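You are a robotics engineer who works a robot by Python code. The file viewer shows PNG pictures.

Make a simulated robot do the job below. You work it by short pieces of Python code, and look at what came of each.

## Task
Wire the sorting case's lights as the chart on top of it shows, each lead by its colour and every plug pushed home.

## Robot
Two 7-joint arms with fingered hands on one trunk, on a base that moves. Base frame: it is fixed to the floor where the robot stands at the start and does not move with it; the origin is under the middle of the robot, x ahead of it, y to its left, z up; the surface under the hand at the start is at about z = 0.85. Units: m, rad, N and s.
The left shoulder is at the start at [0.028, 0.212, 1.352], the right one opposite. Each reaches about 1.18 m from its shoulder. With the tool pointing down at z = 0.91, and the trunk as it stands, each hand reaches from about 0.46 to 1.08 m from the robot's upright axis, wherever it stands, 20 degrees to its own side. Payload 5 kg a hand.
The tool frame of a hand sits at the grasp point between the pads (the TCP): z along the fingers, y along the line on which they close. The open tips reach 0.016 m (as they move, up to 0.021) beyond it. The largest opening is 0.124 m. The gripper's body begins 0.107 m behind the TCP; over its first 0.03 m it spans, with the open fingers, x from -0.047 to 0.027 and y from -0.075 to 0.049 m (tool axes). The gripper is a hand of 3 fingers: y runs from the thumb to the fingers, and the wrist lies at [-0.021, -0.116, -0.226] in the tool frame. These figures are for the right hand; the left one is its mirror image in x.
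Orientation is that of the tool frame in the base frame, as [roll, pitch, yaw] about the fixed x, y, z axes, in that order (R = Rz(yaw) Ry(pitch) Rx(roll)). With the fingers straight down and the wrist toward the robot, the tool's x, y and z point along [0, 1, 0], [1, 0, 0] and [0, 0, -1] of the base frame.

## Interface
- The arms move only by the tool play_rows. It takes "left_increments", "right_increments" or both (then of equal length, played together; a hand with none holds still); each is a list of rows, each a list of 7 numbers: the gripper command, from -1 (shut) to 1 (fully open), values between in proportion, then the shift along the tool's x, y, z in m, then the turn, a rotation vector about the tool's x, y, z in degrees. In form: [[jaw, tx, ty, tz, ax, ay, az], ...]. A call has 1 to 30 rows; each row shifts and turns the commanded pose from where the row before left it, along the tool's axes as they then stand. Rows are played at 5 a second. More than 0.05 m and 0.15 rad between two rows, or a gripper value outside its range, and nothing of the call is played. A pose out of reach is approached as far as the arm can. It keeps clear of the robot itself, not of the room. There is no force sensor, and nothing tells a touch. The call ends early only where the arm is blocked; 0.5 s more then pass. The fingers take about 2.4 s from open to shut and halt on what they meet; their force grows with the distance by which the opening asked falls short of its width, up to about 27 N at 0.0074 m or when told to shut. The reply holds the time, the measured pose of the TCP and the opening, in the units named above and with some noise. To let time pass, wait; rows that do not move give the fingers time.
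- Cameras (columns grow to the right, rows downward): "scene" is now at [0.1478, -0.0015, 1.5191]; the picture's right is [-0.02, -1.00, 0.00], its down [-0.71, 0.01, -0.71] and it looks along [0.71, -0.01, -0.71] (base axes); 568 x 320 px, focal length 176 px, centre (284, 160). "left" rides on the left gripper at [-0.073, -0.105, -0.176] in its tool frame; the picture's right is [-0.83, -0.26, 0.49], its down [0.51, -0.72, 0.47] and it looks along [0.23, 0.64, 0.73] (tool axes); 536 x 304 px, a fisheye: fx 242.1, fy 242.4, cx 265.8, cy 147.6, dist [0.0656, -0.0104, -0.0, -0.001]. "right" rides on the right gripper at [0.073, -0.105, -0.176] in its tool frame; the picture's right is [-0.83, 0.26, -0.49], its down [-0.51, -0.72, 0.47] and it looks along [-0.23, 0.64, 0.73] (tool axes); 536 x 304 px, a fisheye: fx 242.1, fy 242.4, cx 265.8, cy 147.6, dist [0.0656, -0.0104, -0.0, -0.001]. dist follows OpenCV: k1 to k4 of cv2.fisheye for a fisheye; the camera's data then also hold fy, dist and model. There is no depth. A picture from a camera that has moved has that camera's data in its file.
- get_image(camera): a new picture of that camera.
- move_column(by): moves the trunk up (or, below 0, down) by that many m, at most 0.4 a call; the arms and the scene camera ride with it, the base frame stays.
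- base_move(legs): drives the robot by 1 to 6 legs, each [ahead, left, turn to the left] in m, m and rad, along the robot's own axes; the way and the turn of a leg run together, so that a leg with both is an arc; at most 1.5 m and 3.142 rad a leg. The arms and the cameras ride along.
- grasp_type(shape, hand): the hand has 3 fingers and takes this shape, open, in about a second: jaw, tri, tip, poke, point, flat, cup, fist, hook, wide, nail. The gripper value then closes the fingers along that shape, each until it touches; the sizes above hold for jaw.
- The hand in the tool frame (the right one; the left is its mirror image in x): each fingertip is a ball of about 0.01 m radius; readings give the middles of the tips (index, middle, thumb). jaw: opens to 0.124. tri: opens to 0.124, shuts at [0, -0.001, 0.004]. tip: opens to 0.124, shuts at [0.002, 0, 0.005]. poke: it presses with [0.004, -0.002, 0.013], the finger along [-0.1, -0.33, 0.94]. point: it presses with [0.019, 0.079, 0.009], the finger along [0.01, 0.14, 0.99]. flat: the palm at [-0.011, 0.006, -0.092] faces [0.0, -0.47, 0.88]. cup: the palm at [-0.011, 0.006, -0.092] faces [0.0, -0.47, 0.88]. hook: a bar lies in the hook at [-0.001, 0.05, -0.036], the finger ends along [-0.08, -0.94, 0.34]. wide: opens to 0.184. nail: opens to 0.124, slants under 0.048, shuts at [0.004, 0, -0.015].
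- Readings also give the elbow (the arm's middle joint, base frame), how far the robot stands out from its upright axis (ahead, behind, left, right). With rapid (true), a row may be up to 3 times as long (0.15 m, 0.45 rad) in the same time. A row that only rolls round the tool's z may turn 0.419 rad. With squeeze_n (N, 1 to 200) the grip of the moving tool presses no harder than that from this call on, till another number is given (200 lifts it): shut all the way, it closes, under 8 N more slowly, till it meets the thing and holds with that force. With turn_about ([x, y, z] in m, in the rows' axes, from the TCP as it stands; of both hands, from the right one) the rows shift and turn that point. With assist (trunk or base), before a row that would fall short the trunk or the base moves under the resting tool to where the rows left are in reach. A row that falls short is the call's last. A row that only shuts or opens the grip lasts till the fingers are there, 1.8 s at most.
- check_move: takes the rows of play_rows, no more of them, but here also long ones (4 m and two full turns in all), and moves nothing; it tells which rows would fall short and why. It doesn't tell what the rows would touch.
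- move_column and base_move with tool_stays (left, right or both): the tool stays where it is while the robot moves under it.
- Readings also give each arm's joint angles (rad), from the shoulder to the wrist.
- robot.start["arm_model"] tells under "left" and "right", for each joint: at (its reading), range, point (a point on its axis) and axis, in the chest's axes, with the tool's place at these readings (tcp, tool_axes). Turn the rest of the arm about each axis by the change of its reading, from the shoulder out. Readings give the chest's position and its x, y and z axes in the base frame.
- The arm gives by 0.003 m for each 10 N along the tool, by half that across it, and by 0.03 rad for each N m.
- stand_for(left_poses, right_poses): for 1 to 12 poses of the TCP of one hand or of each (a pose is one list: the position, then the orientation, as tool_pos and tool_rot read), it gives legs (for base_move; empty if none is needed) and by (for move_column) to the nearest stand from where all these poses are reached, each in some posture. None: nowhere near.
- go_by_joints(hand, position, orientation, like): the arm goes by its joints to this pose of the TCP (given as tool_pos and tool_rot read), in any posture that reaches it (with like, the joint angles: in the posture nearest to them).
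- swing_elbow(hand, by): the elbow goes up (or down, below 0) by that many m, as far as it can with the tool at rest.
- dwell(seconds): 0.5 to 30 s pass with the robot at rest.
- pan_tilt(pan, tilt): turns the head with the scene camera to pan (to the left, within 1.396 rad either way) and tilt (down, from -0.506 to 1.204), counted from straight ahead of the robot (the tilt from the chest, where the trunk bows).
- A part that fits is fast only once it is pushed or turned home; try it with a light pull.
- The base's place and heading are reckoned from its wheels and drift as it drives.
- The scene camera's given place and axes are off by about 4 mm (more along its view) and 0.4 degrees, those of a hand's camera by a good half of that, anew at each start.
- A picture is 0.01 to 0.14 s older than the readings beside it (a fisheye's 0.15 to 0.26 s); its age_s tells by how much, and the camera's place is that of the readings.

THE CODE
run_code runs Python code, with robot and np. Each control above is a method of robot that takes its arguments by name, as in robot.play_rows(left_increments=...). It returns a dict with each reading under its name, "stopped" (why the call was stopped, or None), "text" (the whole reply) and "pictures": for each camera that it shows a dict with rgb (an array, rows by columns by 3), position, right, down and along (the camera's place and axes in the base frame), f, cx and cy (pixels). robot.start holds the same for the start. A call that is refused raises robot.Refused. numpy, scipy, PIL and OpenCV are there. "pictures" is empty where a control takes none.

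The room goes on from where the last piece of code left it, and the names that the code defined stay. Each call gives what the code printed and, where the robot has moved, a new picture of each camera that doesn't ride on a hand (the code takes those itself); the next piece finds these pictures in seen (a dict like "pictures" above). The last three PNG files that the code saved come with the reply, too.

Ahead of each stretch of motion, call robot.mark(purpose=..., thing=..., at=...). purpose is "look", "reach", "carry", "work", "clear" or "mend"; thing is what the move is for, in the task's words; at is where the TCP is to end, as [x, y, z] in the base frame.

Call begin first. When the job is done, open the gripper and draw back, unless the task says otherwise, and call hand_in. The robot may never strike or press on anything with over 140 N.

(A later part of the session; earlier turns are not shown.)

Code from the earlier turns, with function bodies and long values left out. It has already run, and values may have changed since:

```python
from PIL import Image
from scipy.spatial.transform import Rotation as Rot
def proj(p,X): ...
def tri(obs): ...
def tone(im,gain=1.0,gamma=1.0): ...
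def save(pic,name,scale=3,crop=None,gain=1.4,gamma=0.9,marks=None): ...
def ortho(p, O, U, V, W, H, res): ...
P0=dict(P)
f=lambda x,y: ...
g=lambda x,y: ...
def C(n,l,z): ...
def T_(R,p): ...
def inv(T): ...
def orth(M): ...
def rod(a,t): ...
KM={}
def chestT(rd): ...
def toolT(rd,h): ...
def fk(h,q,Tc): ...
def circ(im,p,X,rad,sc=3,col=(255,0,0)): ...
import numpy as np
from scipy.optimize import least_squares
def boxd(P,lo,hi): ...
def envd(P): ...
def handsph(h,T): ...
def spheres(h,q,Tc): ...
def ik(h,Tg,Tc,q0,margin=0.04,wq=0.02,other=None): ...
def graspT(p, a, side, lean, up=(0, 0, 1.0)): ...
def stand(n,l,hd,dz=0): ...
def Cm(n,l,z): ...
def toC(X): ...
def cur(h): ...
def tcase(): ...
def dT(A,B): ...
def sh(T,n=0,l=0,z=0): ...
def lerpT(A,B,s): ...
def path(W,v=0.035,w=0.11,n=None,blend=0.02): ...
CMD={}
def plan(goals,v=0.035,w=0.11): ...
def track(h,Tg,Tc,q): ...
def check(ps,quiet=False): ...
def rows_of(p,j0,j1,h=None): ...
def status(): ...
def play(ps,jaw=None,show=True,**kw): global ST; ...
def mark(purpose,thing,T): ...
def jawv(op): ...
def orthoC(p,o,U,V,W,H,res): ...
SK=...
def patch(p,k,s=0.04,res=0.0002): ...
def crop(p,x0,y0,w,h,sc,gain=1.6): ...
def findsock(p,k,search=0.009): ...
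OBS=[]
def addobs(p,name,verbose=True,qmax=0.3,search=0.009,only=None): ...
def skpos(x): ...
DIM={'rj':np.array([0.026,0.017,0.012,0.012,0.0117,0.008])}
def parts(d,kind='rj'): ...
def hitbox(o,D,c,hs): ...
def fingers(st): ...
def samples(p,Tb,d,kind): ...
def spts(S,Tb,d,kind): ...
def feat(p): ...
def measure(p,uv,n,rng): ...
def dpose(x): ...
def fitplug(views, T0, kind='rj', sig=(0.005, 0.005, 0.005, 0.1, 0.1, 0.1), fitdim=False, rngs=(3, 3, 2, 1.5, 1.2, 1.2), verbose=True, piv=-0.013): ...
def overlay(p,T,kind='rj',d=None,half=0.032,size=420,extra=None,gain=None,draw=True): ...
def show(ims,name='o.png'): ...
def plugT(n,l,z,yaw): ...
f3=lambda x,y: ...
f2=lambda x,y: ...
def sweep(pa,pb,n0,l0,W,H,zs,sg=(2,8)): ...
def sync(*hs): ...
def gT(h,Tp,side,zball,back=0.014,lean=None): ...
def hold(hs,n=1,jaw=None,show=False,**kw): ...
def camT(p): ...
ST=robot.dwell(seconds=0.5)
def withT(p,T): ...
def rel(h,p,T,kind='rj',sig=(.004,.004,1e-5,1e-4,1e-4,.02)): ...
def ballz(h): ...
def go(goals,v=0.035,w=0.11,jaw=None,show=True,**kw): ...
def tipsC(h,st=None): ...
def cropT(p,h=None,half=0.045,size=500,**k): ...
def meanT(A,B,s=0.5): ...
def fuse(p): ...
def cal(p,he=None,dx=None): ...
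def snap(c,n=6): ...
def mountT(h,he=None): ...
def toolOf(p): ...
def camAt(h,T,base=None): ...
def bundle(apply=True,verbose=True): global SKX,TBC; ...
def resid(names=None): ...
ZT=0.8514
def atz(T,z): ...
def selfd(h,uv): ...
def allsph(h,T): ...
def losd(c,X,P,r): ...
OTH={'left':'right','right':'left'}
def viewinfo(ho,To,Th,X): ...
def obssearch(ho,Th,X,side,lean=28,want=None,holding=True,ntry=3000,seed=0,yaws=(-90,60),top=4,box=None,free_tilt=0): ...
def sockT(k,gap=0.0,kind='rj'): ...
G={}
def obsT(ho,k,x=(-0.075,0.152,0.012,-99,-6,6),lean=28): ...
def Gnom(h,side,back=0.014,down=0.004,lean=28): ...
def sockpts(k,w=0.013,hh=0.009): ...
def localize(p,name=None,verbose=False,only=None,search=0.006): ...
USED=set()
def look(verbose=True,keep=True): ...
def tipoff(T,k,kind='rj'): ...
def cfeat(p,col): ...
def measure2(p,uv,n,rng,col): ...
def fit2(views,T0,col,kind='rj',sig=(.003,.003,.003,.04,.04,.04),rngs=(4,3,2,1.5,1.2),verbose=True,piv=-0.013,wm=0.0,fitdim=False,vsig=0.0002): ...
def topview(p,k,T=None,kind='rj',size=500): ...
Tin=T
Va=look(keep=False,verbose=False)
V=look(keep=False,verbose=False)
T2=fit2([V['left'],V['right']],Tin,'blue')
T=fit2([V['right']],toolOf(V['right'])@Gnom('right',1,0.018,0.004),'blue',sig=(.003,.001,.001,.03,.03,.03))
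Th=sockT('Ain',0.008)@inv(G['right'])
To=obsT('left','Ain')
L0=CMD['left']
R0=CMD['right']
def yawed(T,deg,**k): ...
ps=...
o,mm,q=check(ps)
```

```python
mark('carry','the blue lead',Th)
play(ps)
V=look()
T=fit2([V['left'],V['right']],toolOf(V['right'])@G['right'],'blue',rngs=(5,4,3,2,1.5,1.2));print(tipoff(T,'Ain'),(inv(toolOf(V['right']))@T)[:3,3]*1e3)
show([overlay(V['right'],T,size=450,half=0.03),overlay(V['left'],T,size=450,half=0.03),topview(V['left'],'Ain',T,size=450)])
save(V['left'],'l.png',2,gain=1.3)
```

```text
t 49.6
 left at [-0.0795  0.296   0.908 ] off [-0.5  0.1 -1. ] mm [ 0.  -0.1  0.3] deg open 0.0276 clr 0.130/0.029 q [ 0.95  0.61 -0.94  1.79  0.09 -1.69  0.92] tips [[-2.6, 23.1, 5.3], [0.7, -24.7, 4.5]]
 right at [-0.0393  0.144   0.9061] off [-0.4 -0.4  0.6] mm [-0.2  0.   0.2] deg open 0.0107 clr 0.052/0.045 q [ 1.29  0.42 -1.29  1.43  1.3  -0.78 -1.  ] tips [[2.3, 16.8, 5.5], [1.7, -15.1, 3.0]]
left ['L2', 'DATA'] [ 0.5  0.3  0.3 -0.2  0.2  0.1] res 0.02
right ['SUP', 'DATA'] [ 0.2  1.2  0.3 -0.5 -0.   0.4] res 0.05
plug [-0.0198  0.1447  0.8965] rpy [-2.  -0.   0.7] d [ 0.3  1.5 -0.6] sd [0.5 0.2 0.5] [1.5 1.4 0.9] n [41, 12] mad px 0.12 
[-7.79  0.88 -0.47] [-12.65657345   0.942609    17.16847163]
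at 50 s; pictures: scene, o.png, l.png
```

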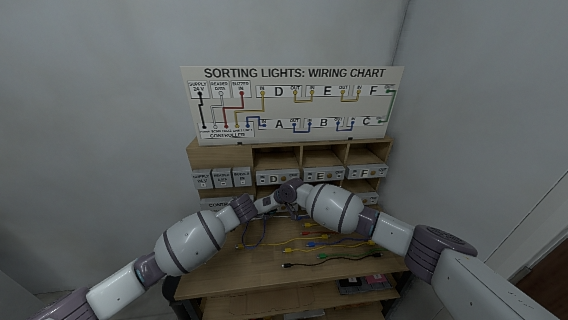

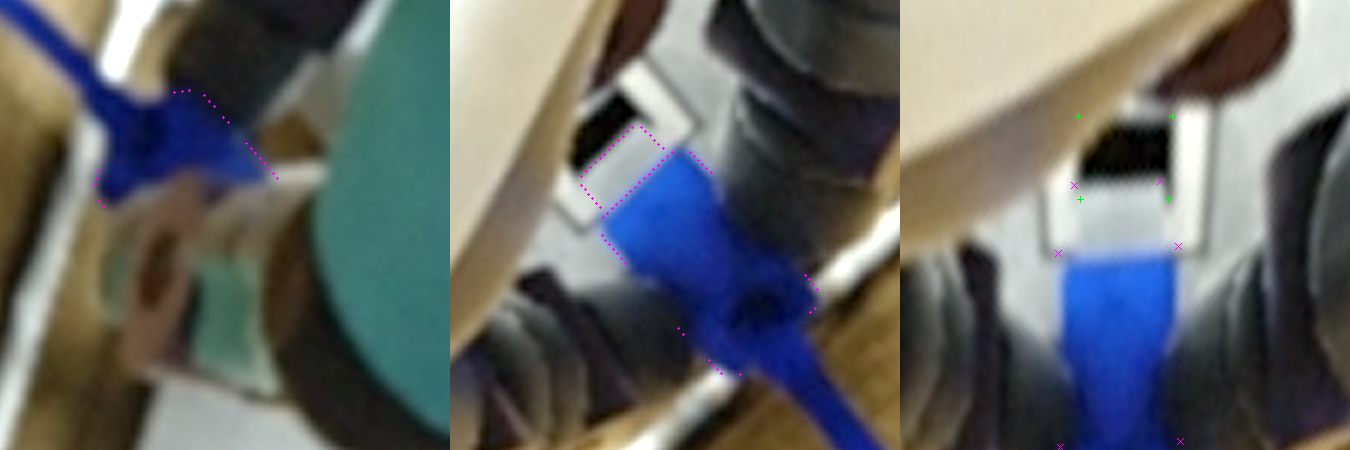

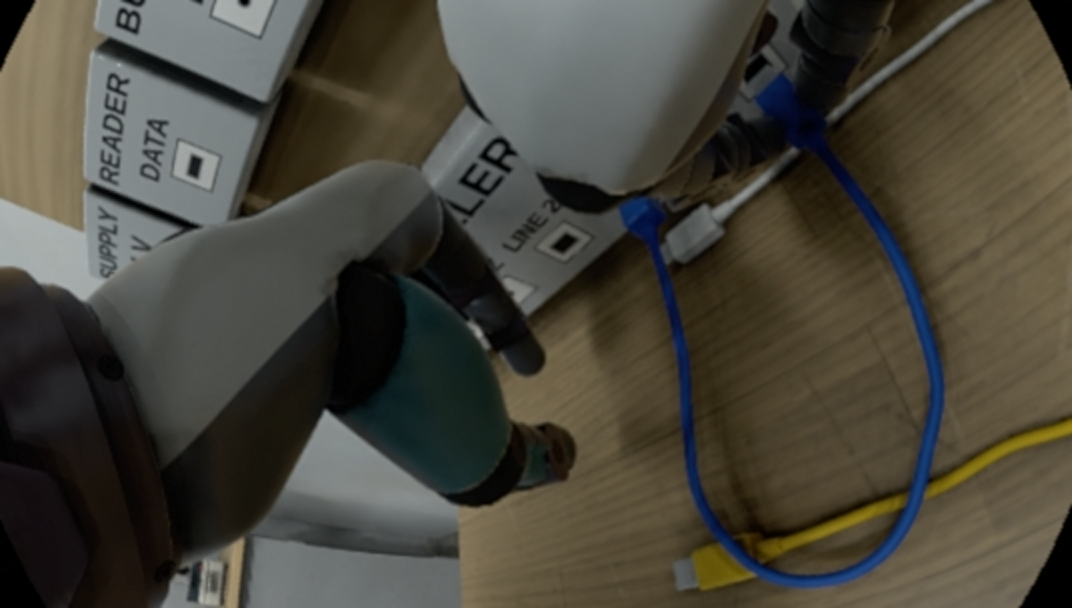

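```python
lib11='''
HOME={'rj':-0.0026}
def fitV(V,T0,col,kind,**k): return fit2([V['left'],V['right']],T0,col,kind,**k)
def lag(h,V): return ((toolOf(V[h])[:3,3]-CMD[h][:3,3])*1e3).round(1)
def enter(h,k,T,col,kind='rj',depth=0.005,thing=None,rot=1.0):
    # T: present plug pose; square it up and feed it in
    goal=sockT(k,0.0025,kind)
    if rot<1:
        tip=T_(np.eye(3),[DIM[kind][3],0,0]);Rg=lerpT(T,goal,rot)[:3,:3];goal=T_(Rg,(goal@tip)[:3,3])@inv(tip)
    A=goal@inv(T)@CMD[h];B=sh(A,n=0.0025+depth)
    mark('work',thing or 'the %s lead'%col,sh(B,n=0.004))
    p1=path([CMD[h],A],0.005,0.04);n=int(np.ceil((0.0025+depth)/0.0025));p=p1+[lerpT(A,B,(i+1)/n) for i in range(n)]
    play({h:p},show=False);V=look(verbose=False,keep=False);exp=sh(goal,n=0.0025+depth)
    T2=fitV(V,sh(exp,n=-0.0015),col,kind,verbose=False);print('entered',tipoff(T2,k,kind),'rpy',Rot.from_matrix(T2[:3,:3]).as_euler('xyz',degrees=True).round(1),'lag',lag(h,V));return T2,V,exp
def home(h,k,exp,col,kind='rj',over=0.0065,pull=0.0045):
    # exp: where the plug would be with no load, at the present command
    d=HOME[kind]-exp[0,3]+over
    go({h:[sh(CMD[h],n=d)]},v=0.003,show=False);V1=look(verbose=False,keep=False);T1=fitV(V1,sockT(k,-DIM[kind][3]-HOME[kind],kind),col,kind,verbose=False);l1=lag(h,V1)
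    go({h:[sh(CMD[h],n=-over-pull)]},v=0.004,show=False);V2=look(verbose=False,keep=False);T2=fitV(V2,T1,col,kind,verbose=False)
    print('pushed face n %.1f lag'%(T1[0,3]*1e3),l1,'| pulled face n %.1f lag'%(T2[0,3]*1e3),lag(h,V2));return V1,T1,V2,T2
'''
exec(lib11)
print(lag('right',V))
T2,Ve,exp=enter('right','Ain',T,'blue')
ims=[topview(Ve['left'],'Ain',T2,size=400)]
if tipoff(T2,'Ain')[0]>2.5:
    V1,T1,V2,T3=home('right','Ain',exp,'blue');ims+=[topview(V1['left'],'Ain',T1,size=400),topview(V2['left'],'Ain',T3,size=400)]
show(ims)
```

```text
[-0.1 -0.9  0.2]
entered [ 2.93  0.2  -0.57] rpy [-0.4  0.6 -0.1] lag [-1.9 -0.5  0.4]
pushed face n -4.4 lag [-5.   0.7  1.9] | pulled face n -4.9 lag [ 2.3 -1.2 -0. ]
at 54 s; pictures: scene, o.png
```

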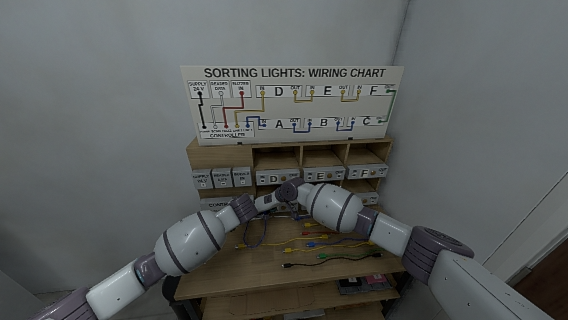

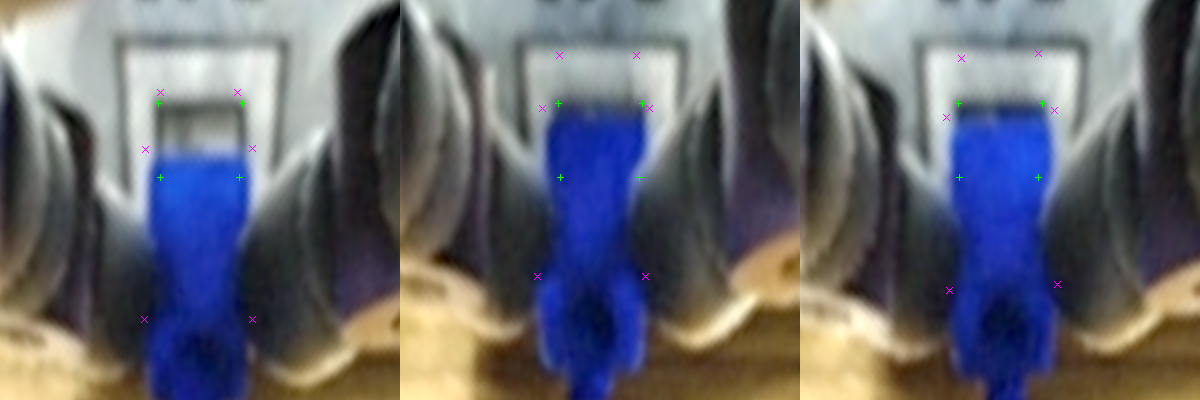

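```python
def probe(h,k,T,col,kind='rj',size=300):
    V=look(verbose=False,keep=False);T=fitV(V,T,col,kind,verbose=False,sig=(.002,.001,.001,.03,.03,.03));g=inv(toolOf(V[h]))@T
    print('face',((T[:3,3]-[0,*SK[k]])*1e3).round(1),'rpy',Rot.from_matrix(T[:3,:3]).as_euler('xyz',degrees=True).round(1),'lag',lag(h,V),'read',((cur(h)[:3,3]-CMD[h][:3,3])*1e3).round(1),'inhand',(g[:3,3]*1e3).round(1))
    return T,topview(V[OTH[h]],k,T,kind,size=size),V
mark('work','the blue lead',sh(CMD['right'],n=0.012))
ims=[];T=T3
for dn,dz in [(0.009,-0.0005),(0.003,-0.001),(0.003,-0.0007)]:
    go({'right':[sh(CMD['right'],n=dn,z=dz)]},v=0.003,show=False,squeeze_n=200)
    T,im,V=probe('right','Ain',sh(T,n=0.001),'blue',size=400);ims.append(im)
show(ims)
```

```text
face [-4.8  0.3  0.5] rpy [-1.1 -0.2 -0.5] lag [-5.1 -0.1  0.9] read [-6.2  0.1  2.1] inhand [-11.4   0.4  16.2]
face [-2.3  0.6  0.4] rpy [-0.7  0.1 -2.1] lag [-4.9  0.8  1.5] read [-4.1  0.4  1.2] inhand [-10.8  -0.2  15.5]
face [-0.7  0.5  0.2] rpy [-0.4  0.4 -2.3] lag [-6.5  0.6  2.4] read [-6.4  1.4  2.2] inhand [-10.9  -0.1  16. ]
at 57 s; pictures: scene, o.png
```

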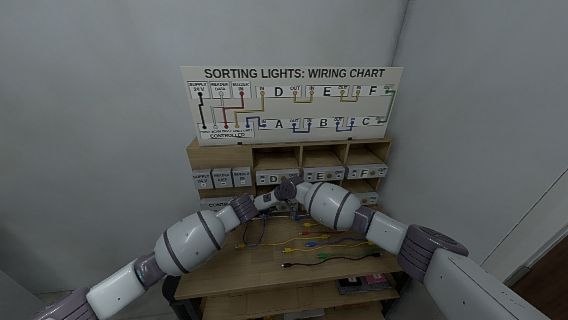

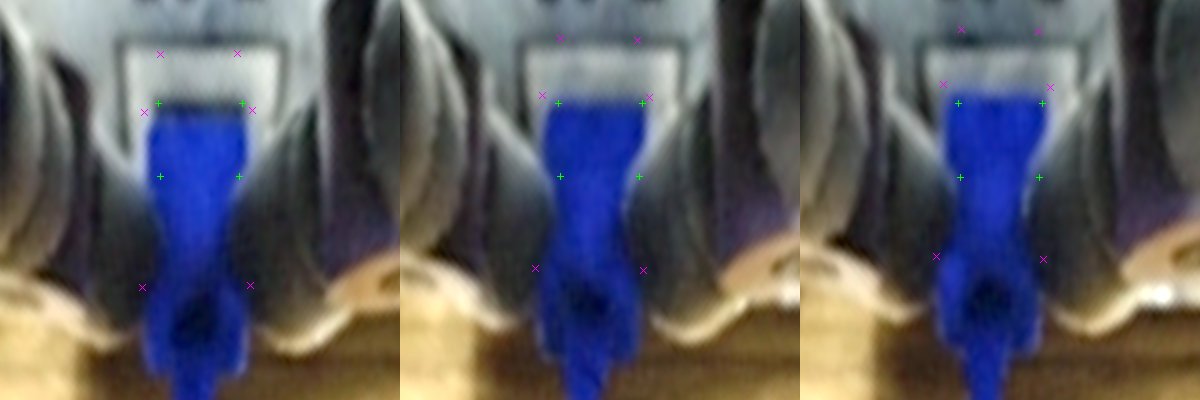

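```python
ims=[]
for dn,dz in [(0.0025,-0.0005),(-0.0095,0.0027),(-0.0045,0)]:
    go({'right':[sh(CMD['right'],n=dn,z=dz)]},v=0.004,show=False)
    T,im,V=probe('right','Ain',T,'blue',size=400);ims.append(im)
show(ims)
```

```text
face [-0.4  0.5  0.1] rpy [-0.5  1.  -2.3] lag [-8.4  0.6  3.2] read [-8.4  1.3  2.9] inhand [-10.4  -0.   16.1]
face [-0.1  0.4 -0.1] rpy [-0.5  0.6 -1.2] lag [ 0.  -0.1  0.1] read [-0.6 -0.4 -0.1] inhand [-11.7   0.5  16.7]
face [-0.8 -0.  -0. ] rpy [-2.3  0.5  2.1] lag [0.4 0.2 0.3] read [ 0.9 -0.1  0.2] inhand [-14.6  -0.1  18.4]
at 59 s; pictures: scene, o.png
```

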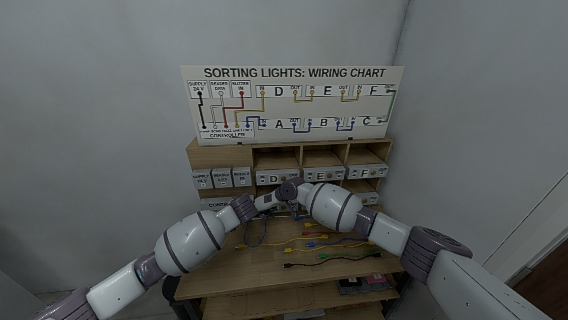

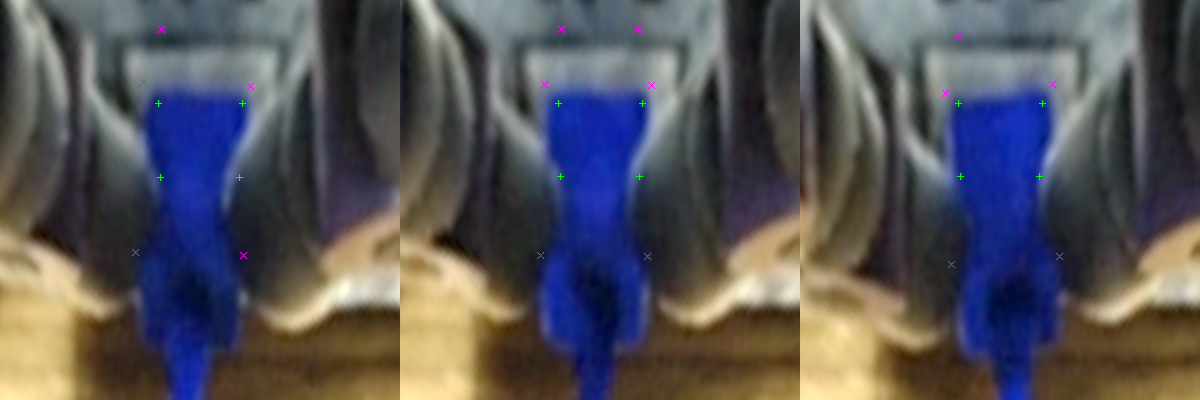

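```python
HOME['rj']=-0.0002
go({'right':[sh(CMD['right'],n=0.0115,z=-0.002)]},v=0.004,show=False)
T,im1,V=probe('right','Ain',T,'blue',size=400)
go({'right':[sh(CMD['right'],n=-0.0075,z=0.002)]},v=0.005,show=False)
mark('clear','the blue lead',sh(CMD['right'],n=-0.015,z=0.03))
hold(['right'],1,jaw={'right':jawv(0.028)})
T,im2,V=probe('right','Ain',T,'blue',size=400);USED.add('Ain')
show([im1,im2])
Th=sockT('L1',-0.012+0.0026)@inv(Gnom('right',1,0.0165,0.002));To=obsT('left','L1');R0=CMD['right']
ps=plan({'right':[sh(R0,n=-0.012,z=0.028),sh(Th,n=-0.012,z=0.028),Th],'left':[To]},v=0.02);check(ps)
```

```text
face [-0.9  0.  -0. ] rpy [-1.7 -1.1  1.2] lag [-4.9 -0.9  3.3] read [-6.4  0.4  2.4] inhand [-8.6  0.8 16.3]
face [-0.3  0.2 -0.1] rpy [-1.6 -0.5  0.8] lag [-0.3 -0.8  0.1] read [-1.8  0.  -0.2] inhand [-12.1   1.   17. ]
rows 10 {'right': [0.031, 0.025, 0.669, 0.0], 'left': [0.129, 0.028, 0.306, 0.0]} (arm,hand,lim,err) mutual 0.023
at 63 s; pictures: scene, o.png
```

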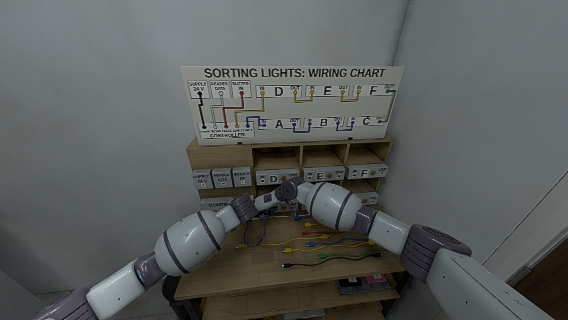

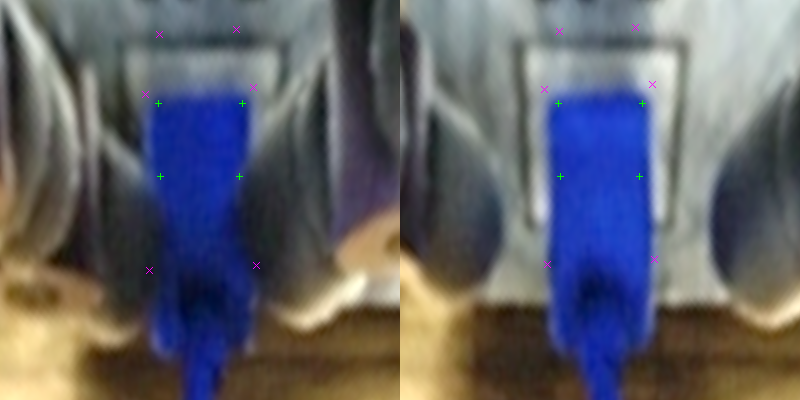

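```python
mark('mend','the blue lead',Th)
play(ps,show=False)
T,im1,V=probe('right','L1',sockT('L1',-0.012+0.0026),'blue',size=400)
print(tipsC('right'))
show([im1,overlay(V['right'],T,size=400)])
```

```text
face [-2.2  0.4  0.2] rpy [ 1.4 -0.8  0.1] lag [0.2 0.3 1.4] read [-0.3  0.   0.1] inhand [-12.3  -0.9  15.2]
[[-0.01904694  0.24538596  0.89862995]
 [-0.01973964  0.19658155  0.90056621]]
at 66 s; pictures: scene, o.png
```

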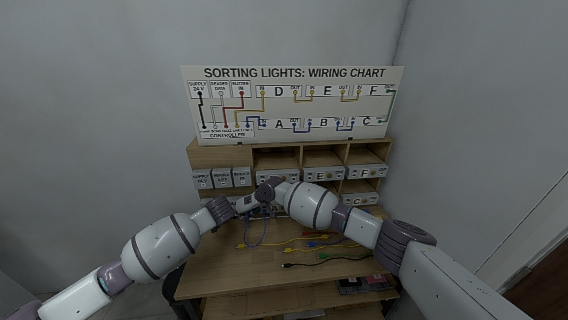

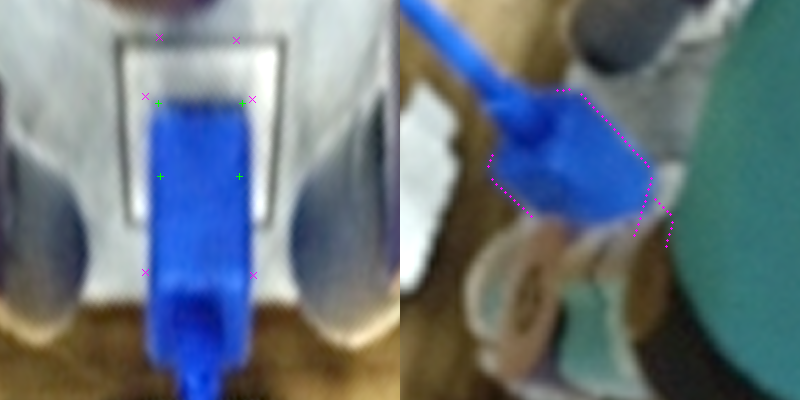

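```python
mark('work','the blue lead',sh(CMD['right'],n=0.002))
hold(['right'],1,jaw={'right':-1})
go({'right':[sh(CMD['right'],n=0.0125,z=-0.0028)]},v=0.003,show=False)
T,im1,V=probe('right','L1',sh(T,n=0.002),'blue',size=400)
go({'right':[sh(CMD['right'],n=-0.0115,z=0.0028)]},v=0.005,show=False)
T,im2,V=probe('right','L1',T,'blue',size=400)
if T[0,3]>-0.001:
    mark('clear','the blue lead',sh(CMD['right'],n=-0.015,z=0.03))
    hold(['right'],1,jaw={'right':jawv(0.028)})
    T,im3,V=probe('right','L1',T,'blue',size=400);show([im1,im2,im3])
else: show([im1,im2])
save(V['left'],'l.png',2,gain=1.3)
```

```text
face [-0.4  0.7  0.2] rpy [ 0.8  0.3 -1.8] lag [-7.6  0.1  3.5] read [-6.4 -0.1  2.8] inhand [-10.2  -0.4  13.1]
face [-0.6  0.3  0.2] rpy [-0.  -0.1 -0.9] lag [ 2.2 -0.6 -0.2] read [ 0.9 -0.4 -0. ] inhand [-11.9  -0.   13. ]
face [-0.2  0.4 -0.1] rpy [-0.5 -0.2 -1.2] lag [-0.3  0.   0.5] read [-1.6  0.3  1.6] inhand [-13.9  -0.6  15.2]
at 72 s; pictures: scene, o.png, l.png
```

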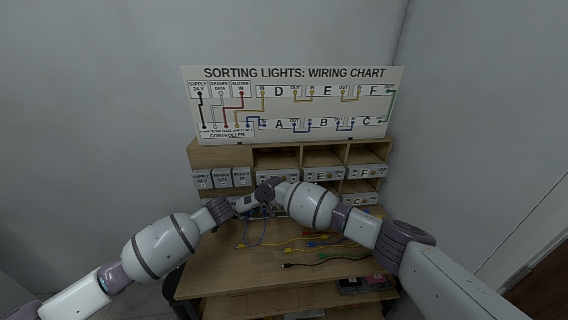

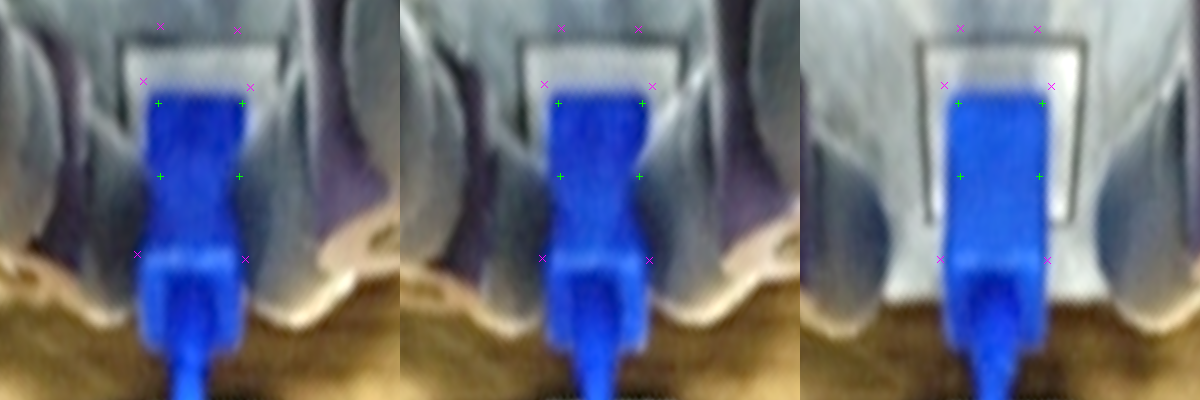

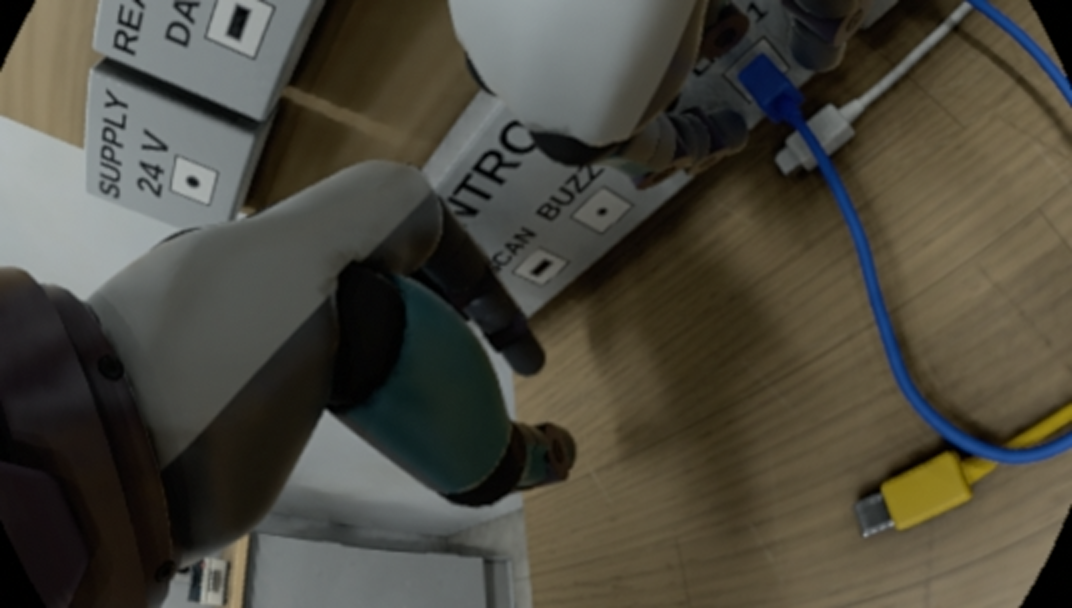

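```python
def pnp(raw,name):
    g=[o for o in OBS if o['name']==name];X=np.array([Cm(0,*SK[o['k']]) for o in g]);uv=np.array([o['uv'] for o in g])
    s=least_squares(lambda y:np.r_[(proj(cal(raw,dx=y*1e-3),X)-uv).ravel()/0.1,y[:3]/6,y[3:]/3],np.zeros(6));q=dict(raw);q['dx']=s.x*1e-3;q.pop('st',None);return q
bundle()
P0c={c:pnp(P0[c],'P0'+c) for c in KM}
DIM['hd']=np.array([0.026,0.020,0.011,0.010,0.013,0.0045]);DIM['dc']=np.array([0.030,0.011,0.011,0.010,0.0055,0.0055]);DIM['aj']=np.array([0.027,0.011,0.011,0.014,0.0035,0.0035])
px=lambda x,y:(0.05-y*0.0007,0.55-x*0.0007)
init={'blue1L':('blue','rj',px(812,122)),'blue1R':('blue','rj',px(1345,118)),'yel1L':('yellow','rj',px(868,190)),'yel1R':('yellow','rj',px(1403,193)),'redL':('red','aj',px(838,255)),'redR':('red','aj',px(1368,264)),
'yel2L':('yellow','rj',px(432,297)),'yel2R':('yellow','rj',px(960,296)),'blue3L':('blue','rj',px(860,340)),'blue3R':('blue','rj',px(1392,335)),'yel3L':('yellow','rj',px(707,363)),'yel3R':('yellow','rj',px(1242,372)),
'grnL':('green','rj',px(905,420)),'blkL':('black','dc',px(692,449)),'blkR':('black','dc',px(1227,454)),'whtL':('white','hd',px(475,88)),'whtR':('white','hd',px(1008,91))}
PL={};ims=[]
for k,(col,kind,(n,l)) in init.items():
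    sg=1 if k[-1]=='L' else -1;c='left' if l>0.1 else 'right'
    T0=plugT(n-0.002,l+sg*DIM[kind][0]/2+0.002,ZT+DIM[kind][2]/2,90*sg)
    T=fit2([P0c[c]],T0,col,kind,sig=(.006,.006,1e-4,1e-3,1e-3,.06),rngs=(4,3,2,1.5),verbose=False);PL[k]=T
    print(k,T[:3,3].round(3),'yaw %.0f'%np.degrees(np.arctan2(T[1,0],T[0,0])));ims.append(overlay(P0c[c],T,kind,size=160,half=0.04))
ims.append(ims[0]*0)
Image.fromarray(np.vstack([np.hstack(ims[:9]),np.hstack(ims[9:])])).save('o.png')
```

```text
rms px 0.039 pose dev [0.62 0.68 0.49 0.46 0.37 0.3 ] tip [ 0.2 -0.3  1.5  0.8]
HE [-0.9 -0.4 -0.5  0.8 -1.9 -1.  -0.4  1.   3.7  0.1  4.6  2.2] sd [0.6 0.4 0.5 1.2 0.9 1.  0.6 0.4 0.6 1.1 0.8 1. ]
case [-0.4 -0.1  0.2] sk [-0.0, 220.0, 143.9, 897.0, 1077.1, 221.0, 49.0, 232.9, 86.1, -0.1, -0.2] sdz 0.7
blue1L [-0.036 -0.007  0.858] yaw 90
blue1R [-0.032 -0.404  0.858] yaw -90
yel1L [-0.084 -0.047  0.858] yaw 90
yel1R [-0.083 -0.444  0.858] yaw -89
redL [-0.129 -0.025  0.857] yaw 90
redR [-0.133 -0.422  0.857] yaw -90
yel2L [-0.163  0.261  0.858] yaw 91
yel2R [-0.158 -0.135  0.858] yaw -90
blue3L [-0.189 -0.041  0.858] yaw 90
blue3R [-0.182 -0.437  0.858] yaw -87
yel3L [-0.206  0.065  0.858] yaw 88
yel3R [-0.209 -0.332  0.858] yaw -90
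grnL [-0.245 -0.072  0.858] yaw 90
blkL [-0.266  0.077  0.857] yaw 91
blkR [-0.267 -0.324  0.857] yaw -89
whtL [-0.016  0.232  0.857] yaw 90
whtR [-0.016 -0.168  0.857] yaw -90
at 72 s; pictures: o.png
```

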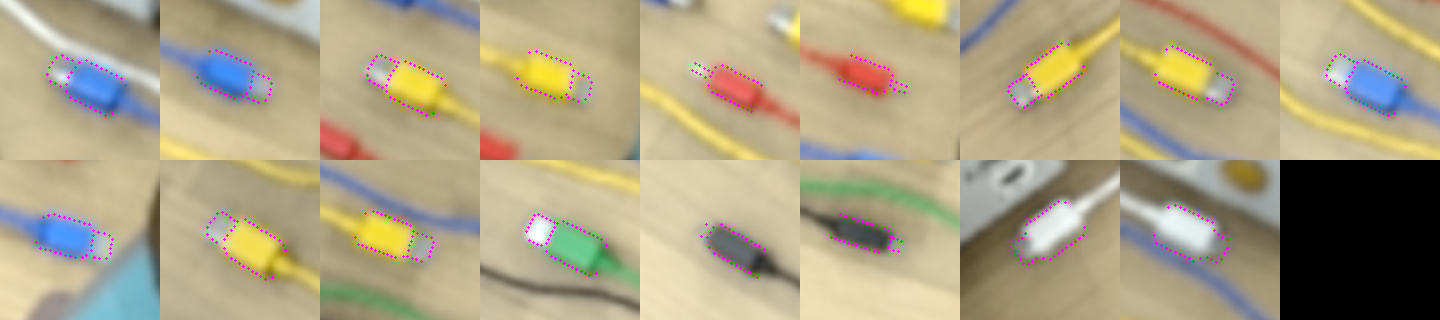

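```python
ZB=0.8618
BACK={'rj':0.0155,'hd':0.016,'dc':0.017,'aj':0.016}
SIDE={'left':-1,'right':1}
def hover(h,T,kind,up=0.03,side=None,lean=None): return sh(gT(h,T,SIDE[h] if side is None else side,ZB,BACK[kind],lean),z=up)
HL=hover('left',PL['yel1L'],'rj');HR=hover('right',PL['yel1R'],'rj');R0=CMD['right'];L0=CMD['left']
ps=plan({'right':[sh(R0,n=-0.012,z=0.03),yawed(R0,-15,n=-0.06,l=-0.08,z=0.07),yawed(HR,15,n=-0.03,l=0.12,z=0.06),HR],'left':[sh(L0,n=-0.03,z=0.04),sh(L0,n=-0.05,l=-0.04,z=0.07),sh(HL,n=-0.03,l=0.12,z=0.06),HL]},v=0.04);o,mm,q=check(ps);print(q)
for h in KM: print(spheres(h,q[h],tcase())[1][:10].round(2).tolist())
```

```text
rows 24 {'right': [-0.049, 0.025, 0.659, 0.0], 'left': [0.125, 0.027, 0.069, 0.0]} (arm,hand,lim,err) mutual 0.019
{'left': array([ 1.17316358, -0.05251283, -1.15981798,  1.19405291,  0.02667485,
       -1.76409957,  0.88561472]), 'right': array([ 1.09198633,  0.93577366, -1.03816728,  1.49381868,  0.47975626,
       -1.02912468,  0.39832791])}
[[-0.64, 0.32, 1.26], [-0.52, 0.29, 1.18], [-0.39, 0.25, 1.08], [-0.34, 0.15, 1.09], [-0.3, 0.05, 1.09], [-0.27, 0.0, 1.1], [-0.24, -0.06, 1.1], [-0.22, -0.16, 1.08], [-0.17, -0.14, 1.13], [-0.17, -0.13, 1.07]]
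[[-0.75, -0.21, 1.29], [-0.69, -0.32, 1.23], [-0.62, -0.46, 1.16], [-0.52, -0.43, 1.15], [-0.41, -0.4, 1.13], [-0.36, -0.39, 1.13], [-0.29, -0.37, 1.12], [-0.19, -0.37, 1.13], [-0.21, -0.31, 1.08], [-0.17, -0.36, 1.07]]
at 72 s; pictures: none, as the robot has not moved
```

```python
lib12='''
def swing(h,q,dz,Tc=None):
    Tc=tcase() if Tc is None else Tc;q=np.array(q,float);T0,p,a=fk(h,q,Tc);z1=p[3][2]+dz
    for it in range(200):
        T,p,a=fk(h,q,Tc);e=z1-p[3][2]
        if abs(e)<0.001: break
        J=np.vstack([np.cross(a,T[:3,3]-p).T,a.T]);nv=np.linalg.svd(J)[2][-1];g=(np.cross(a[:3],p[3]-p[:3])[:,2])@nv[:3]
        if abs(g)<0.01: break
        q=track(h,T0,Tc,q+nv*np.clip(e/g,-0.05,0.05))[0]
    return q
def sim(seq,q=None,start=None,v=0.04,w=0.11,Tc=None,verbose=True):
    Tc=tcase() if Tc is None else Tc;q={h:np.array(ST[h+'_joint angles']) for h in KM} if q is None else {h:x.copy() for h,x in q.items()};C_=dict(start or CMD)
    for st in seq:
        if 'swing' in st: h,dz=st['swing'];q[h]=swing(h,q[h],dz,Tc);continue
        ps={h:path([C_[h]]+list(W),v,w) for h,W in st.items()};n=max(len(p) for p in ps.values())-1;ps={h:path([C_[h]]+list(W),v,w,n) for h,W in st.items()};o={h:[9,9,9,0] for h in ps};mm=9
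        for i in range(n+1):
            S={}
            for h in KM:
                if h in ps: q[h],e=track(h,ps[h][i],Tc,q[h])
                T,P,r=spheres(h,q[h],Tc);S[h]=(P,r)
                if h in ps:
                    c=envd(P)-r;m=KM[h];o[h]=[min(o[h][0],c[:10].min()),min(o[h][1],c[10:].min()),min(o[h][2],np.minimum(q[h]-m['lo'],m['hi']-q[h]).min()),max(o[h][3],e)]
            d=np.linalg.norm(S['left'][0][:,None]-S['right'][0][None],axis=2)-S['left'][1][:,None]-S['right'][1][None];mm=min(mm,d.min())
        for h in ps: C_[h]=ps[h][-1]
        if verbose: print(' n',n,' '.join('%s arm %.3f hand %.3f lim %.2f err %.3f elb %s|'%(h[0],*x,S[h][0][2].round(2)) for h,x in o.items()),'mut %.3f'%mm)
    return q,C_
def preT(h,k,kind='rj',gap=0.008,G_=None,side=None): return sockT(k,gap,kind)@inv(Gnom(h,SIDE[h] if side is None else side,BACK[kind],ZB-ZT-DIM[kind][2]/2) if G_ is None else G_)
XHI=(-0.072,0.162,0.03,-96,-2,6.3)
'''
exec(lib12)
GLp=sh(HL,z=-0.03);GRp=sh(HR,z=-0.03)
Th=preT('left','L2');To=obsT('right','L2',XHI)
s0={'right':[sh(R0,n=-0.012,z=0.03),yawed(R0,-15,n=-0.06,l=-0.08,z=0.07)],'left':[sh(L0,n=-0.03,z=0.04),sh(L0,n=-0.05,l=-0.02,z=0.07)]}
s1={'right':[yawed(HR,15,n=-0.03,l=0.12,z=0.06),HR],'left':[sh(HL,n=-0.03,l=0.15,z=0.06),HL]}
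s2={'left':[GLp],'right':[GRp]}
s3={'left':[sh(GLp,z=0.05),yawed(GLp,-45,n=-0.02,l=0.25,z=0.10),sh(Th,n=-0.03,z=0.02),Th],'right':[sh(GRp,z=0.05,l=0.01),sh(GRp,n=-0.02,l=0.28,z=0.10),sh(To,l=-0.03,z=0.02),To]}
Th2=preT('right','Din');To2=obsT('left','Din')
s4={'left':[sh(Th,z=0.03),yawed(Th,30,n=-0.04,l=0.08,z=0.08),sh(To2,l=0.03),To2],'right':[yawed(To,40,z=0.06,l=-0.02),sh(Th2,n=-0.03,l=-0.02),Th2]}
for dz in(-0.06,-0.12):
    print(dz);q,_=sim([s0,{'swing':('right',dz)},s1,s2,s3,s4]);print({h:v.round(2) for h,v in q.items()})
```

```text
-0.06
 n 5 r arm 0.030 hand 0.025 lim 0.67 err 0.000 elb [-0.45 -0.3   1.15]| l arm 0.128 hand 0.027 lim 0.21 err 0.000 elb [-0.49  0.63  1.09]| mut 0.047
 n 20 r arm -0.021 hand 0.032 lim 0.66 err 0.000 elb [-0.63 -0.43  1.11]| l arm 0.125 hand 0.032 lim 0.08 err 0.000 elb [-0.39  0.25  1.08]| mut 0.020
 n 1 l arm 0.125 hand 0.029 lim 0.24 err 0.000 elb [-0.4   0.25  1.07]| r arm -0.009 hand 0.028 lim 0.91 err 0.000 elb [-0.63 -0.43  1.1 ]| mut 0.020
 n 22 l arm 0.051 hand 0.029 lim 0.22 err 0.000 elb [-0.46  0.67  1.18]| r arm -0.009 hand 0.028 lim 0.27 err 0.000 elb [-0.47 -0.14  1.03]| mut 0.013
 n 23 l arm 0.051 hand 0.030 lim 0.10 err 0.000 elb [-0.4   0.59  1.18]| r arm 0.082 hand 0.043 lim 0.28 err 0.000 elb [-0.43 -0.27  1.18]| mut 0.033
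{'left': array([ 1.29,  0.7 , -1.04,  1.92,  0.38, -1.9 ,  0.95]), 'right': array([ 1.38,  0.4 , -1.07,  1.55,  1.27, -1.08, -0.88])}
-0.12
 n 5 r arm 0.030 hand 0.025 lim 0.67 err 0.000 elb [-0.45 -0.3   1.15]| l arm 0.128 hand 0.027 lim 0.21 err 0.000 elb [-0.49  0.63  1.09]| mut 0.047
 n 20 r arm 0.036 hand 0.032 lim 0.66 err 0.000 elb [-0.64 -0.38  1.04]| l arm 0.125 hand 0.032 lim 0.08 err 0.000 elb [-0.39  0.25  1.08]| mut 0.020
 n 1 l arm 0.125 hand 0.029 lim 0.24 err 0.000 elb [-0.4   0.25  1.07]| r arm 0.045 hand 0.028 lim 0.84 err 0.000 elb [-0.64 -0.37  1.03]| mut 0.020
 n 22 l arm 0.051 hand 0.029 lim 0.22 err 0.000 elb [-0.46  0.67  1.18]| r arm 0.046 hand 0.028 lim 0.31 err 0.000 elb [-0.51 -0.09  0.99]| mut 0.013
 n 23 l arm 0.051 hand 0.030 lim 0.10 err 0.000 elb [-0.4   0.59  1.18]| r arm 0.083 hand 0.043 lim 0.33 err 0.000 elb [-0.44 -0.23  1.12]| mut 0.033
{'left': array([ 1.29,  0.7 , -1.04,  1.92,  0.38, -1.9 ,  0.95]), 'right': array([ 1.23,  0.3 , -0.83,  1.55,  1.12, -1.26, -0.96])}
at 72 s; pictures: none, as the robot has not moved
```

```python
def swingdo(h,dz):
    global ST
    ST=robot.swing_elbow(hand=h,by=dz);print('swing',ST['stopped'],toC(ST[h+'_elbow']).round(3))
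mark('clear','the blue lead',s0['right'][-1])
go(s0,jaw={'left':jawv(0.027),'right':jawv(0.027)},show=False)
mark('reach','the yellow lead',HR)
swingdo('right',-0.125);status()
q,_=sim([s1,s2])
```

```text
swing None [-0.5   -0.23   1.034]
t 75.8
 left at [-0.1289  0.3528  0.9788] off [-0.3 -0.2 -0.1] mm [-0.  -0.2  0.3] deg open 0.0276 clr 0.179/0.078 q [ 0.93  0.77 -0.86  2.02  0.19 -1.8   0.9 ] tips [[-2.6, 23.1, 5.3], [0.7, -24.7, 4.5]]
 right at [-0.0774  0.1421  0.9745] off [1.5 0.1 1.2] mm [-0.1  0.1  0.2] deg open 0.0260 clr 0.125/0.078 q [ 1.    0.31 -0.83  1.7   0.76 -1.18 -0.67] tips [[0.6, 24.5, 5.2], [-0.3, -24.8, 3.6]]
 n 20 r arm 0.035 hand 0.032 lim 0.66 err 0.000 elb [-0.64 -0.38  1.04]| l arm 0.125 hand 0.032 lim 0.08 err 0.000 elb [-0.39  0.25  1.08]| mut 0.020
 n 1 l arm 0.125 hand 0.029 lim 0.24 err 0.000 elb [-0.4   0.25  1.07]| r arm 0.044 hand 0.028 lim 0.84 err 0.000 elb [-0.64 -0.37  1.03]| mut 0.020
at 76 s; pictures: scene
```

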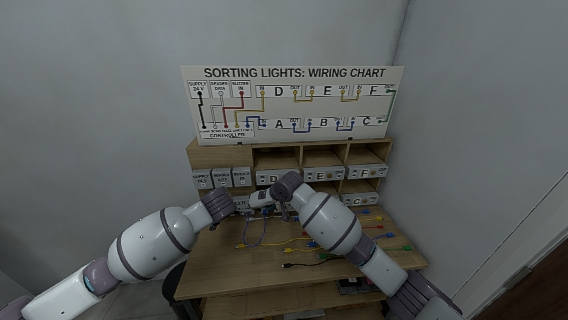

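```python
ps=plan(s1,v=0.04);k=11
play({h:p[:k+1] for h,p in ps.items()},show=False)
o,mm,q=check({h:p[k:] for h,p in ps.items()});print(toC(ST['right_elbow']))
if o['right'][0]>0.02:
    play({h:p[k:] for h,p in ps.items()});print(toC(ST['right_elbow']))
    V=look()
    def tablefit(h,V,T0,col,kind):
        return fit2([V[h]],T0,col,kind,sig=(.004,.004,2e-4,2e-3,2e-3,.08),rngs=(6,4,3,2,1.5,1.2))
    TL_=tablefit('left',V,PL['yel1L'],'yellow','rj');TR_=tablefit('right',V,PL['yel1R'],'yellow','rj')
    show([overlay(V['left'],TL_,half=0.05),overlay(V['right'],TR_,half=0.05)])
```

```text
rows 9 {'right': [0.038, 0.032, 0.666, 0.0], 'left': [0.125, 0.032, 0.077, 0.0]} (arm,hand,lim,err) mutual 0.020
[-0.62444582 -0.35991196  1.0265    ]
t 82.0
 left at [-0.0868 -0.0649  0.8987] off [-3.4 -0.7  2.5] mm [ 0.2 -0.1  0.4] deg open 0.0276 clr 0.127/0.036 q [ 1.21 -0.04 -1.22  1.2   0.1  -1.77  0.92] tips [[-2.6, 23.1, 5.3], [0.7, -24.7, 4.5]]
 right at [-0.0839 -0.4284  0.8941] off [-1.7 -1.1 -2.1] mm [-0.2  0.4 -0. ] deg open 0.0260 clr 0.047/0.033 q [ 0.76  0.67 -0.38  1.5   0.28 -1.17  0.  ] tips [[0.6, 24.5, 5.2], [-0.3, -24.8, 3.6]]
[-0.63701054 -0.37846534  1.0371    ]
left ['SCAN', 'Ein'] [-0.   0.2 -0.2  1.2  1.2 -0.9] res 0.18
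right ['Cin', 'Fout'] [ 0.6  0.5 -0.1 -0.1  0.2  0.1] res 0.01
plug [-0.0843 -0.0474  0.8579] rpy [-0.   0.  88.9] d [ 0.1  0.2 -0.1] sd [0.4 0.3 0.2] [0.1 0.1 0.7] n [56] mad px 0.08 
plug [-0.0847 -0.444   0.8579] rpy [  0.    0.  -90.6] d [-0.1 -1.5 -0.1] sd [0.4 0.3 0.2] [0.1 0.1 0.9] n [58] mad px 0.12
at 82 s; pictures: scene, o.png
```

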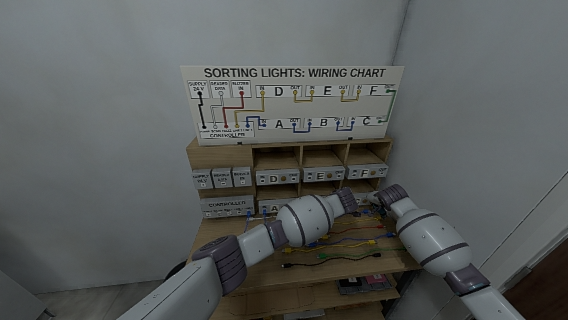

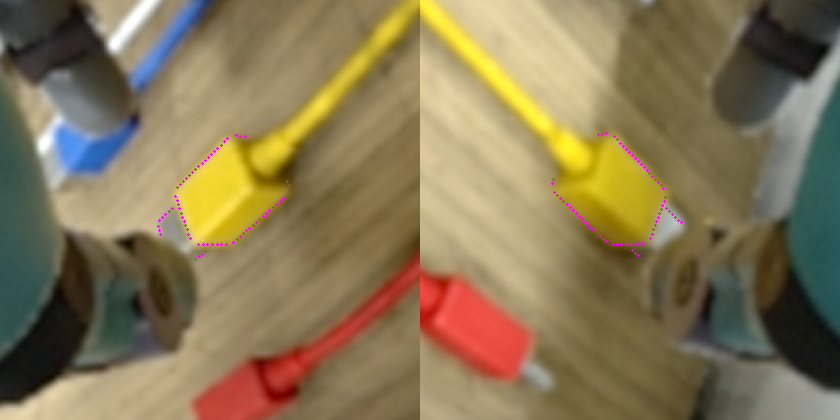

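```python
lib13='''
def vsync(V,*hs):
    for h in (hs or KM):
        T=toolOf(V[h]);print('sync',h,((T[:3,3]-CMD[h][:3,3])*1e3).round(1),dT(CMD[h],T)[3:].round(2),end='; ');CMD[h]=T
    print()
def descend(goals,jaw=None):
    ps={h:path([CMD[h],sh(T,z=0.015),sh(T,z=0.004)],0.009,0.08) for h,T in goals.items()};n=max(len(p) for p in ps.values())-1
    ps={h:path([CMD[h],sh(T,z=0.015),sh(T,z=0.004)],0.009,0.08,n)+[sh(T,z=0.0015),T] for h,T in goals.items()}
    return play(ps,show=False,jaw=jaw)
def inhand(h,V,g0,col,kind,both=False):
    T=fit2([V[h]]+([V[OTH[h]]] if both else []),toolOf(V[h])@g0,col,kind,sig=(.002,.001,.0008,.03,.03,.02),rngs=(4,3,2,1.5,1.2),verbose=False);g=inv(toolOf(V[h]))@T
    d=dT(g0,g);print(h,'in hand vs expected',(d[:3]*1e3).round(1),d[3:].round(1),'open',ST[h+'_opening']);return g
'''
exec(lib13)
vsync(V)
GL=gT('left',TL_,-1,ZB,BACK['rj']);GR=gT('right',TR_,1,ZB,BACK['rj'])
mark('reach','the yellow lead',GL)
descend({'left':GL,'right':GR})
V=look(verbose=False,keep=False);print(lag('left',V),lag('right',V))
Vd=V
g0={'left':Gnom('left',-1,BACK['rj'],0.004),'right':Gnom('right',1,BACK['rj'],0.004)}
for h in KM: inhand(h,V,g0[h],'yellow','rj')
show([overlay(V[h],toolOf(V[h])@g0[h],half=0.04) for h in KM])
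```

```text
sync left [-3.6 -1.   2.4] [ 0.21 -0.22  0.37]; sync right [-2.7 -1.4 -0.8] [-0.14  0.31  0.06]; 
[1.1 0.3 1.3] [-0.8  1.7  1.1]
left in hand vs expected [-0.7  1.7 -1.2] [-0.3  1.2  0.5] open 0.0278
right in hand vs expected [-0.5 -1.1 -0.6] [0.1 0.8 0. ] open 0.026
at 84 s; pictures: scene, o.png
```

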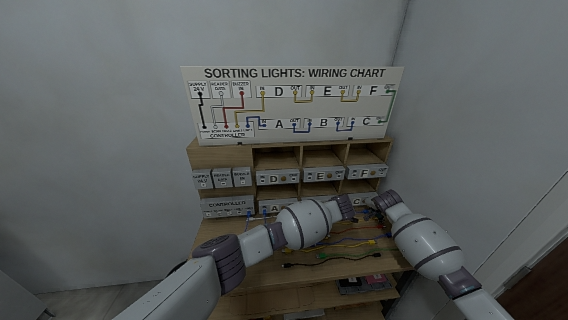

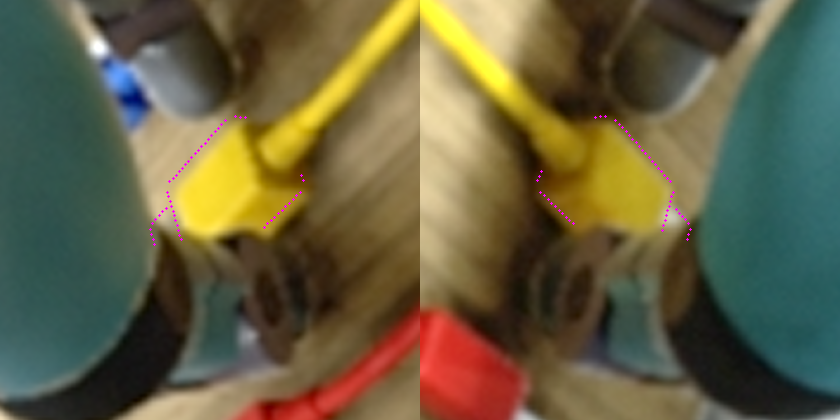

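```python
hold(['left','right'],1,jaw={'left':-1,'right':-1})
V=look(verbose=False,keep=False)
for h in KM: G[h]=inhand(h,V,g0[h]@T_(np.eye(3),[0,0,-0.001]),'yellow','rj')
GLp,GRp=CMD['left'],CMD['right']
Th=preT('left','L2',G_=G['left']);To=obsT('right','L2',XHI)
s3={'left':[sh(GLp,z=0.05),yawed(GLp,-45,n=-0.02,l=0.27,z=0.10),sh(Th,n=-0.03,z=0.03),Th],'right':[sh(GRp,z=0.05,l=0.01),sh(GRp,n=-0.02,l=0.28,z=0.10),sh(To,l=-0.03,z=0.02),To]}
ps=plan(s3,v=0.035);o,mm,q=check(ps)
print('plug distance',np.round([np.linalg.norm(a[:3,3]-b[:3,3]) for a,b in zip(ps['left'],ps['right'])],3))
show([overlay(V[h],toolOf(V[h])@G[h],half=0.04) for h in KM])
```

```text
left in hand vs expected [-3.1 -0.6  0.8] [ 0.4 -2.2 -1.1] open 0.0084
right in hand vs expected [ 0.4 -0.1  0.1] [ 0.  -0.3  0.2] open 0.0072
rows 23 {'left': [0.043, 0.029, 0.233, 0.0], 'right': [0.051, 0.028, 0.31, 0.0]} (arm,hand,lim,err) mutual 0.012
plug distance [0.363 0.363 0.36  0.357 0.356 0.356 0.357 0.358 0.359 0.36  0.361 0.361
 0.362 0.344 0.321 0.298 0.275 0.252 0.229 0.208 0.189 0.177 0.17  0.168]
at 85 s; pictures: scene, o.png
```

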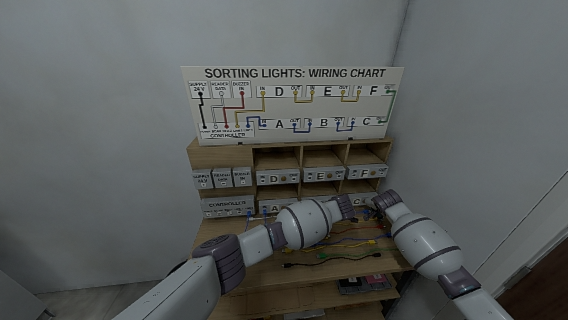

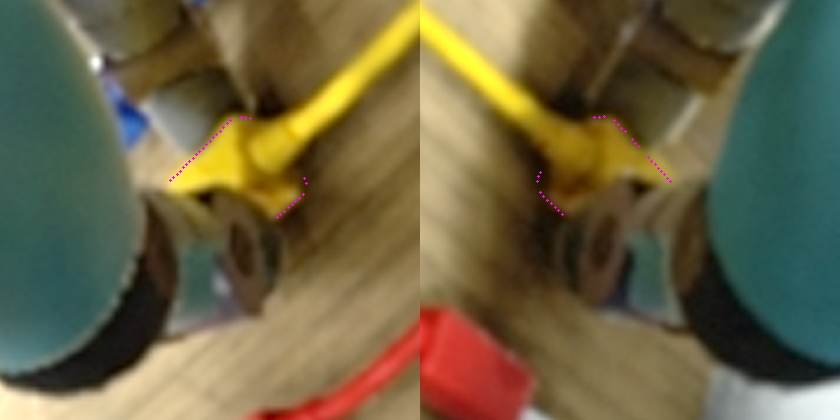

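```python
def cordspan(ps,G):
    n=len(list(ps.values())[0]);A=[[(ps[h][i] if h in ps else CMD[h])@G[h]@[-0.06,0,0,1] for h in KM] for i in range(n)];return np.round([np.linalg.norm(a-b) for a,b in A],3)
for dn,dl,dz in [(0,0.03,0),(0.02,0.03,0.0),(0,0.03,0.04),(0.02,0.03,-0.02),(-0.03,0.03,0)]:
    s3={'left':[sh(GLp,z=0.05),yawed(GLp,-45,n=-0.02,l=0.27,z=0.10),sh(Th,n=-0.03,z=0.03),Th],'right':[sh(GRp,z=0.05,l=0.008),sh(GRp,n=-0.02+dn,l=0.28+dl,z=0.10+dz),sh(To,l=-0.03,z=0.02),To]}
    ps=plan(s3,v=0.035);o,mm,q=check(ps);print(cordspan(ps,G)[:16])
```

```text
rows 23 {'left': [0.043, 0.029, 0.233, 0.0], 'right': [0.051, 0.028, 0.309, 0.0]} (arm,hand,lim,err) mutual 0.013
[0.274 0.274 0.272 0.269 0.268 0.269 0.271 0.273 0.276 0.279 0.282 0.286
 0.29  0.275 0.256 0.237]
rows 23 {'left': [0.043, 0.029, 0.233, 0.0], 'right': [0.051, 0.028, 0.312, 0.0]} (arm,hand,lim,err) mutual 0.013
[0.274 0.274 0.272 0.269 0.268 0.27  0.271 0.274 0.277 0.28  0.284 0.289
 0.293 0.278 0.259 0.241]
rows 24 {'left': [0.043, 0.029, 0.23, 0.0], 'right': [0.05, 0.028, 0.273, 0.0]} (arm,hand,lim,err) mutual 0.011
[0.274 0.274 0.272 0.269 0.267 0.268 0.269 0.271 0.274 0.277 0.28  0.284
 0.288 0.286 0.269 0.251]
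rows 23 {'left': [0.043, 0.029, 0.233, 0.0], 'right': [0.051, 0.028, 0.314, 0.0]} (arm,hand,lim,err) mutual 0.013
[0.274 0.274 0.272 0.269 0.269 0.27  0.272 0.274 0.277 0.281 0.285 0.289
 0.294 0.278 0.259 0.24 ]
rows 23 {'left': [0.043, 0.029, 0.233, 0.0], 'right': [0.051, 0.028, 0.292, 0.0]} (arm,hand,lim,err) mutual 0.013
[0.274 0.274 0.272 0.269 0.267 0.268 0.27  0.271 0.274 0.276 0.279 0.282
 0.286 0.27  0.252 0.234]
at 85 s; pictures: none, as the robot has not moved
```

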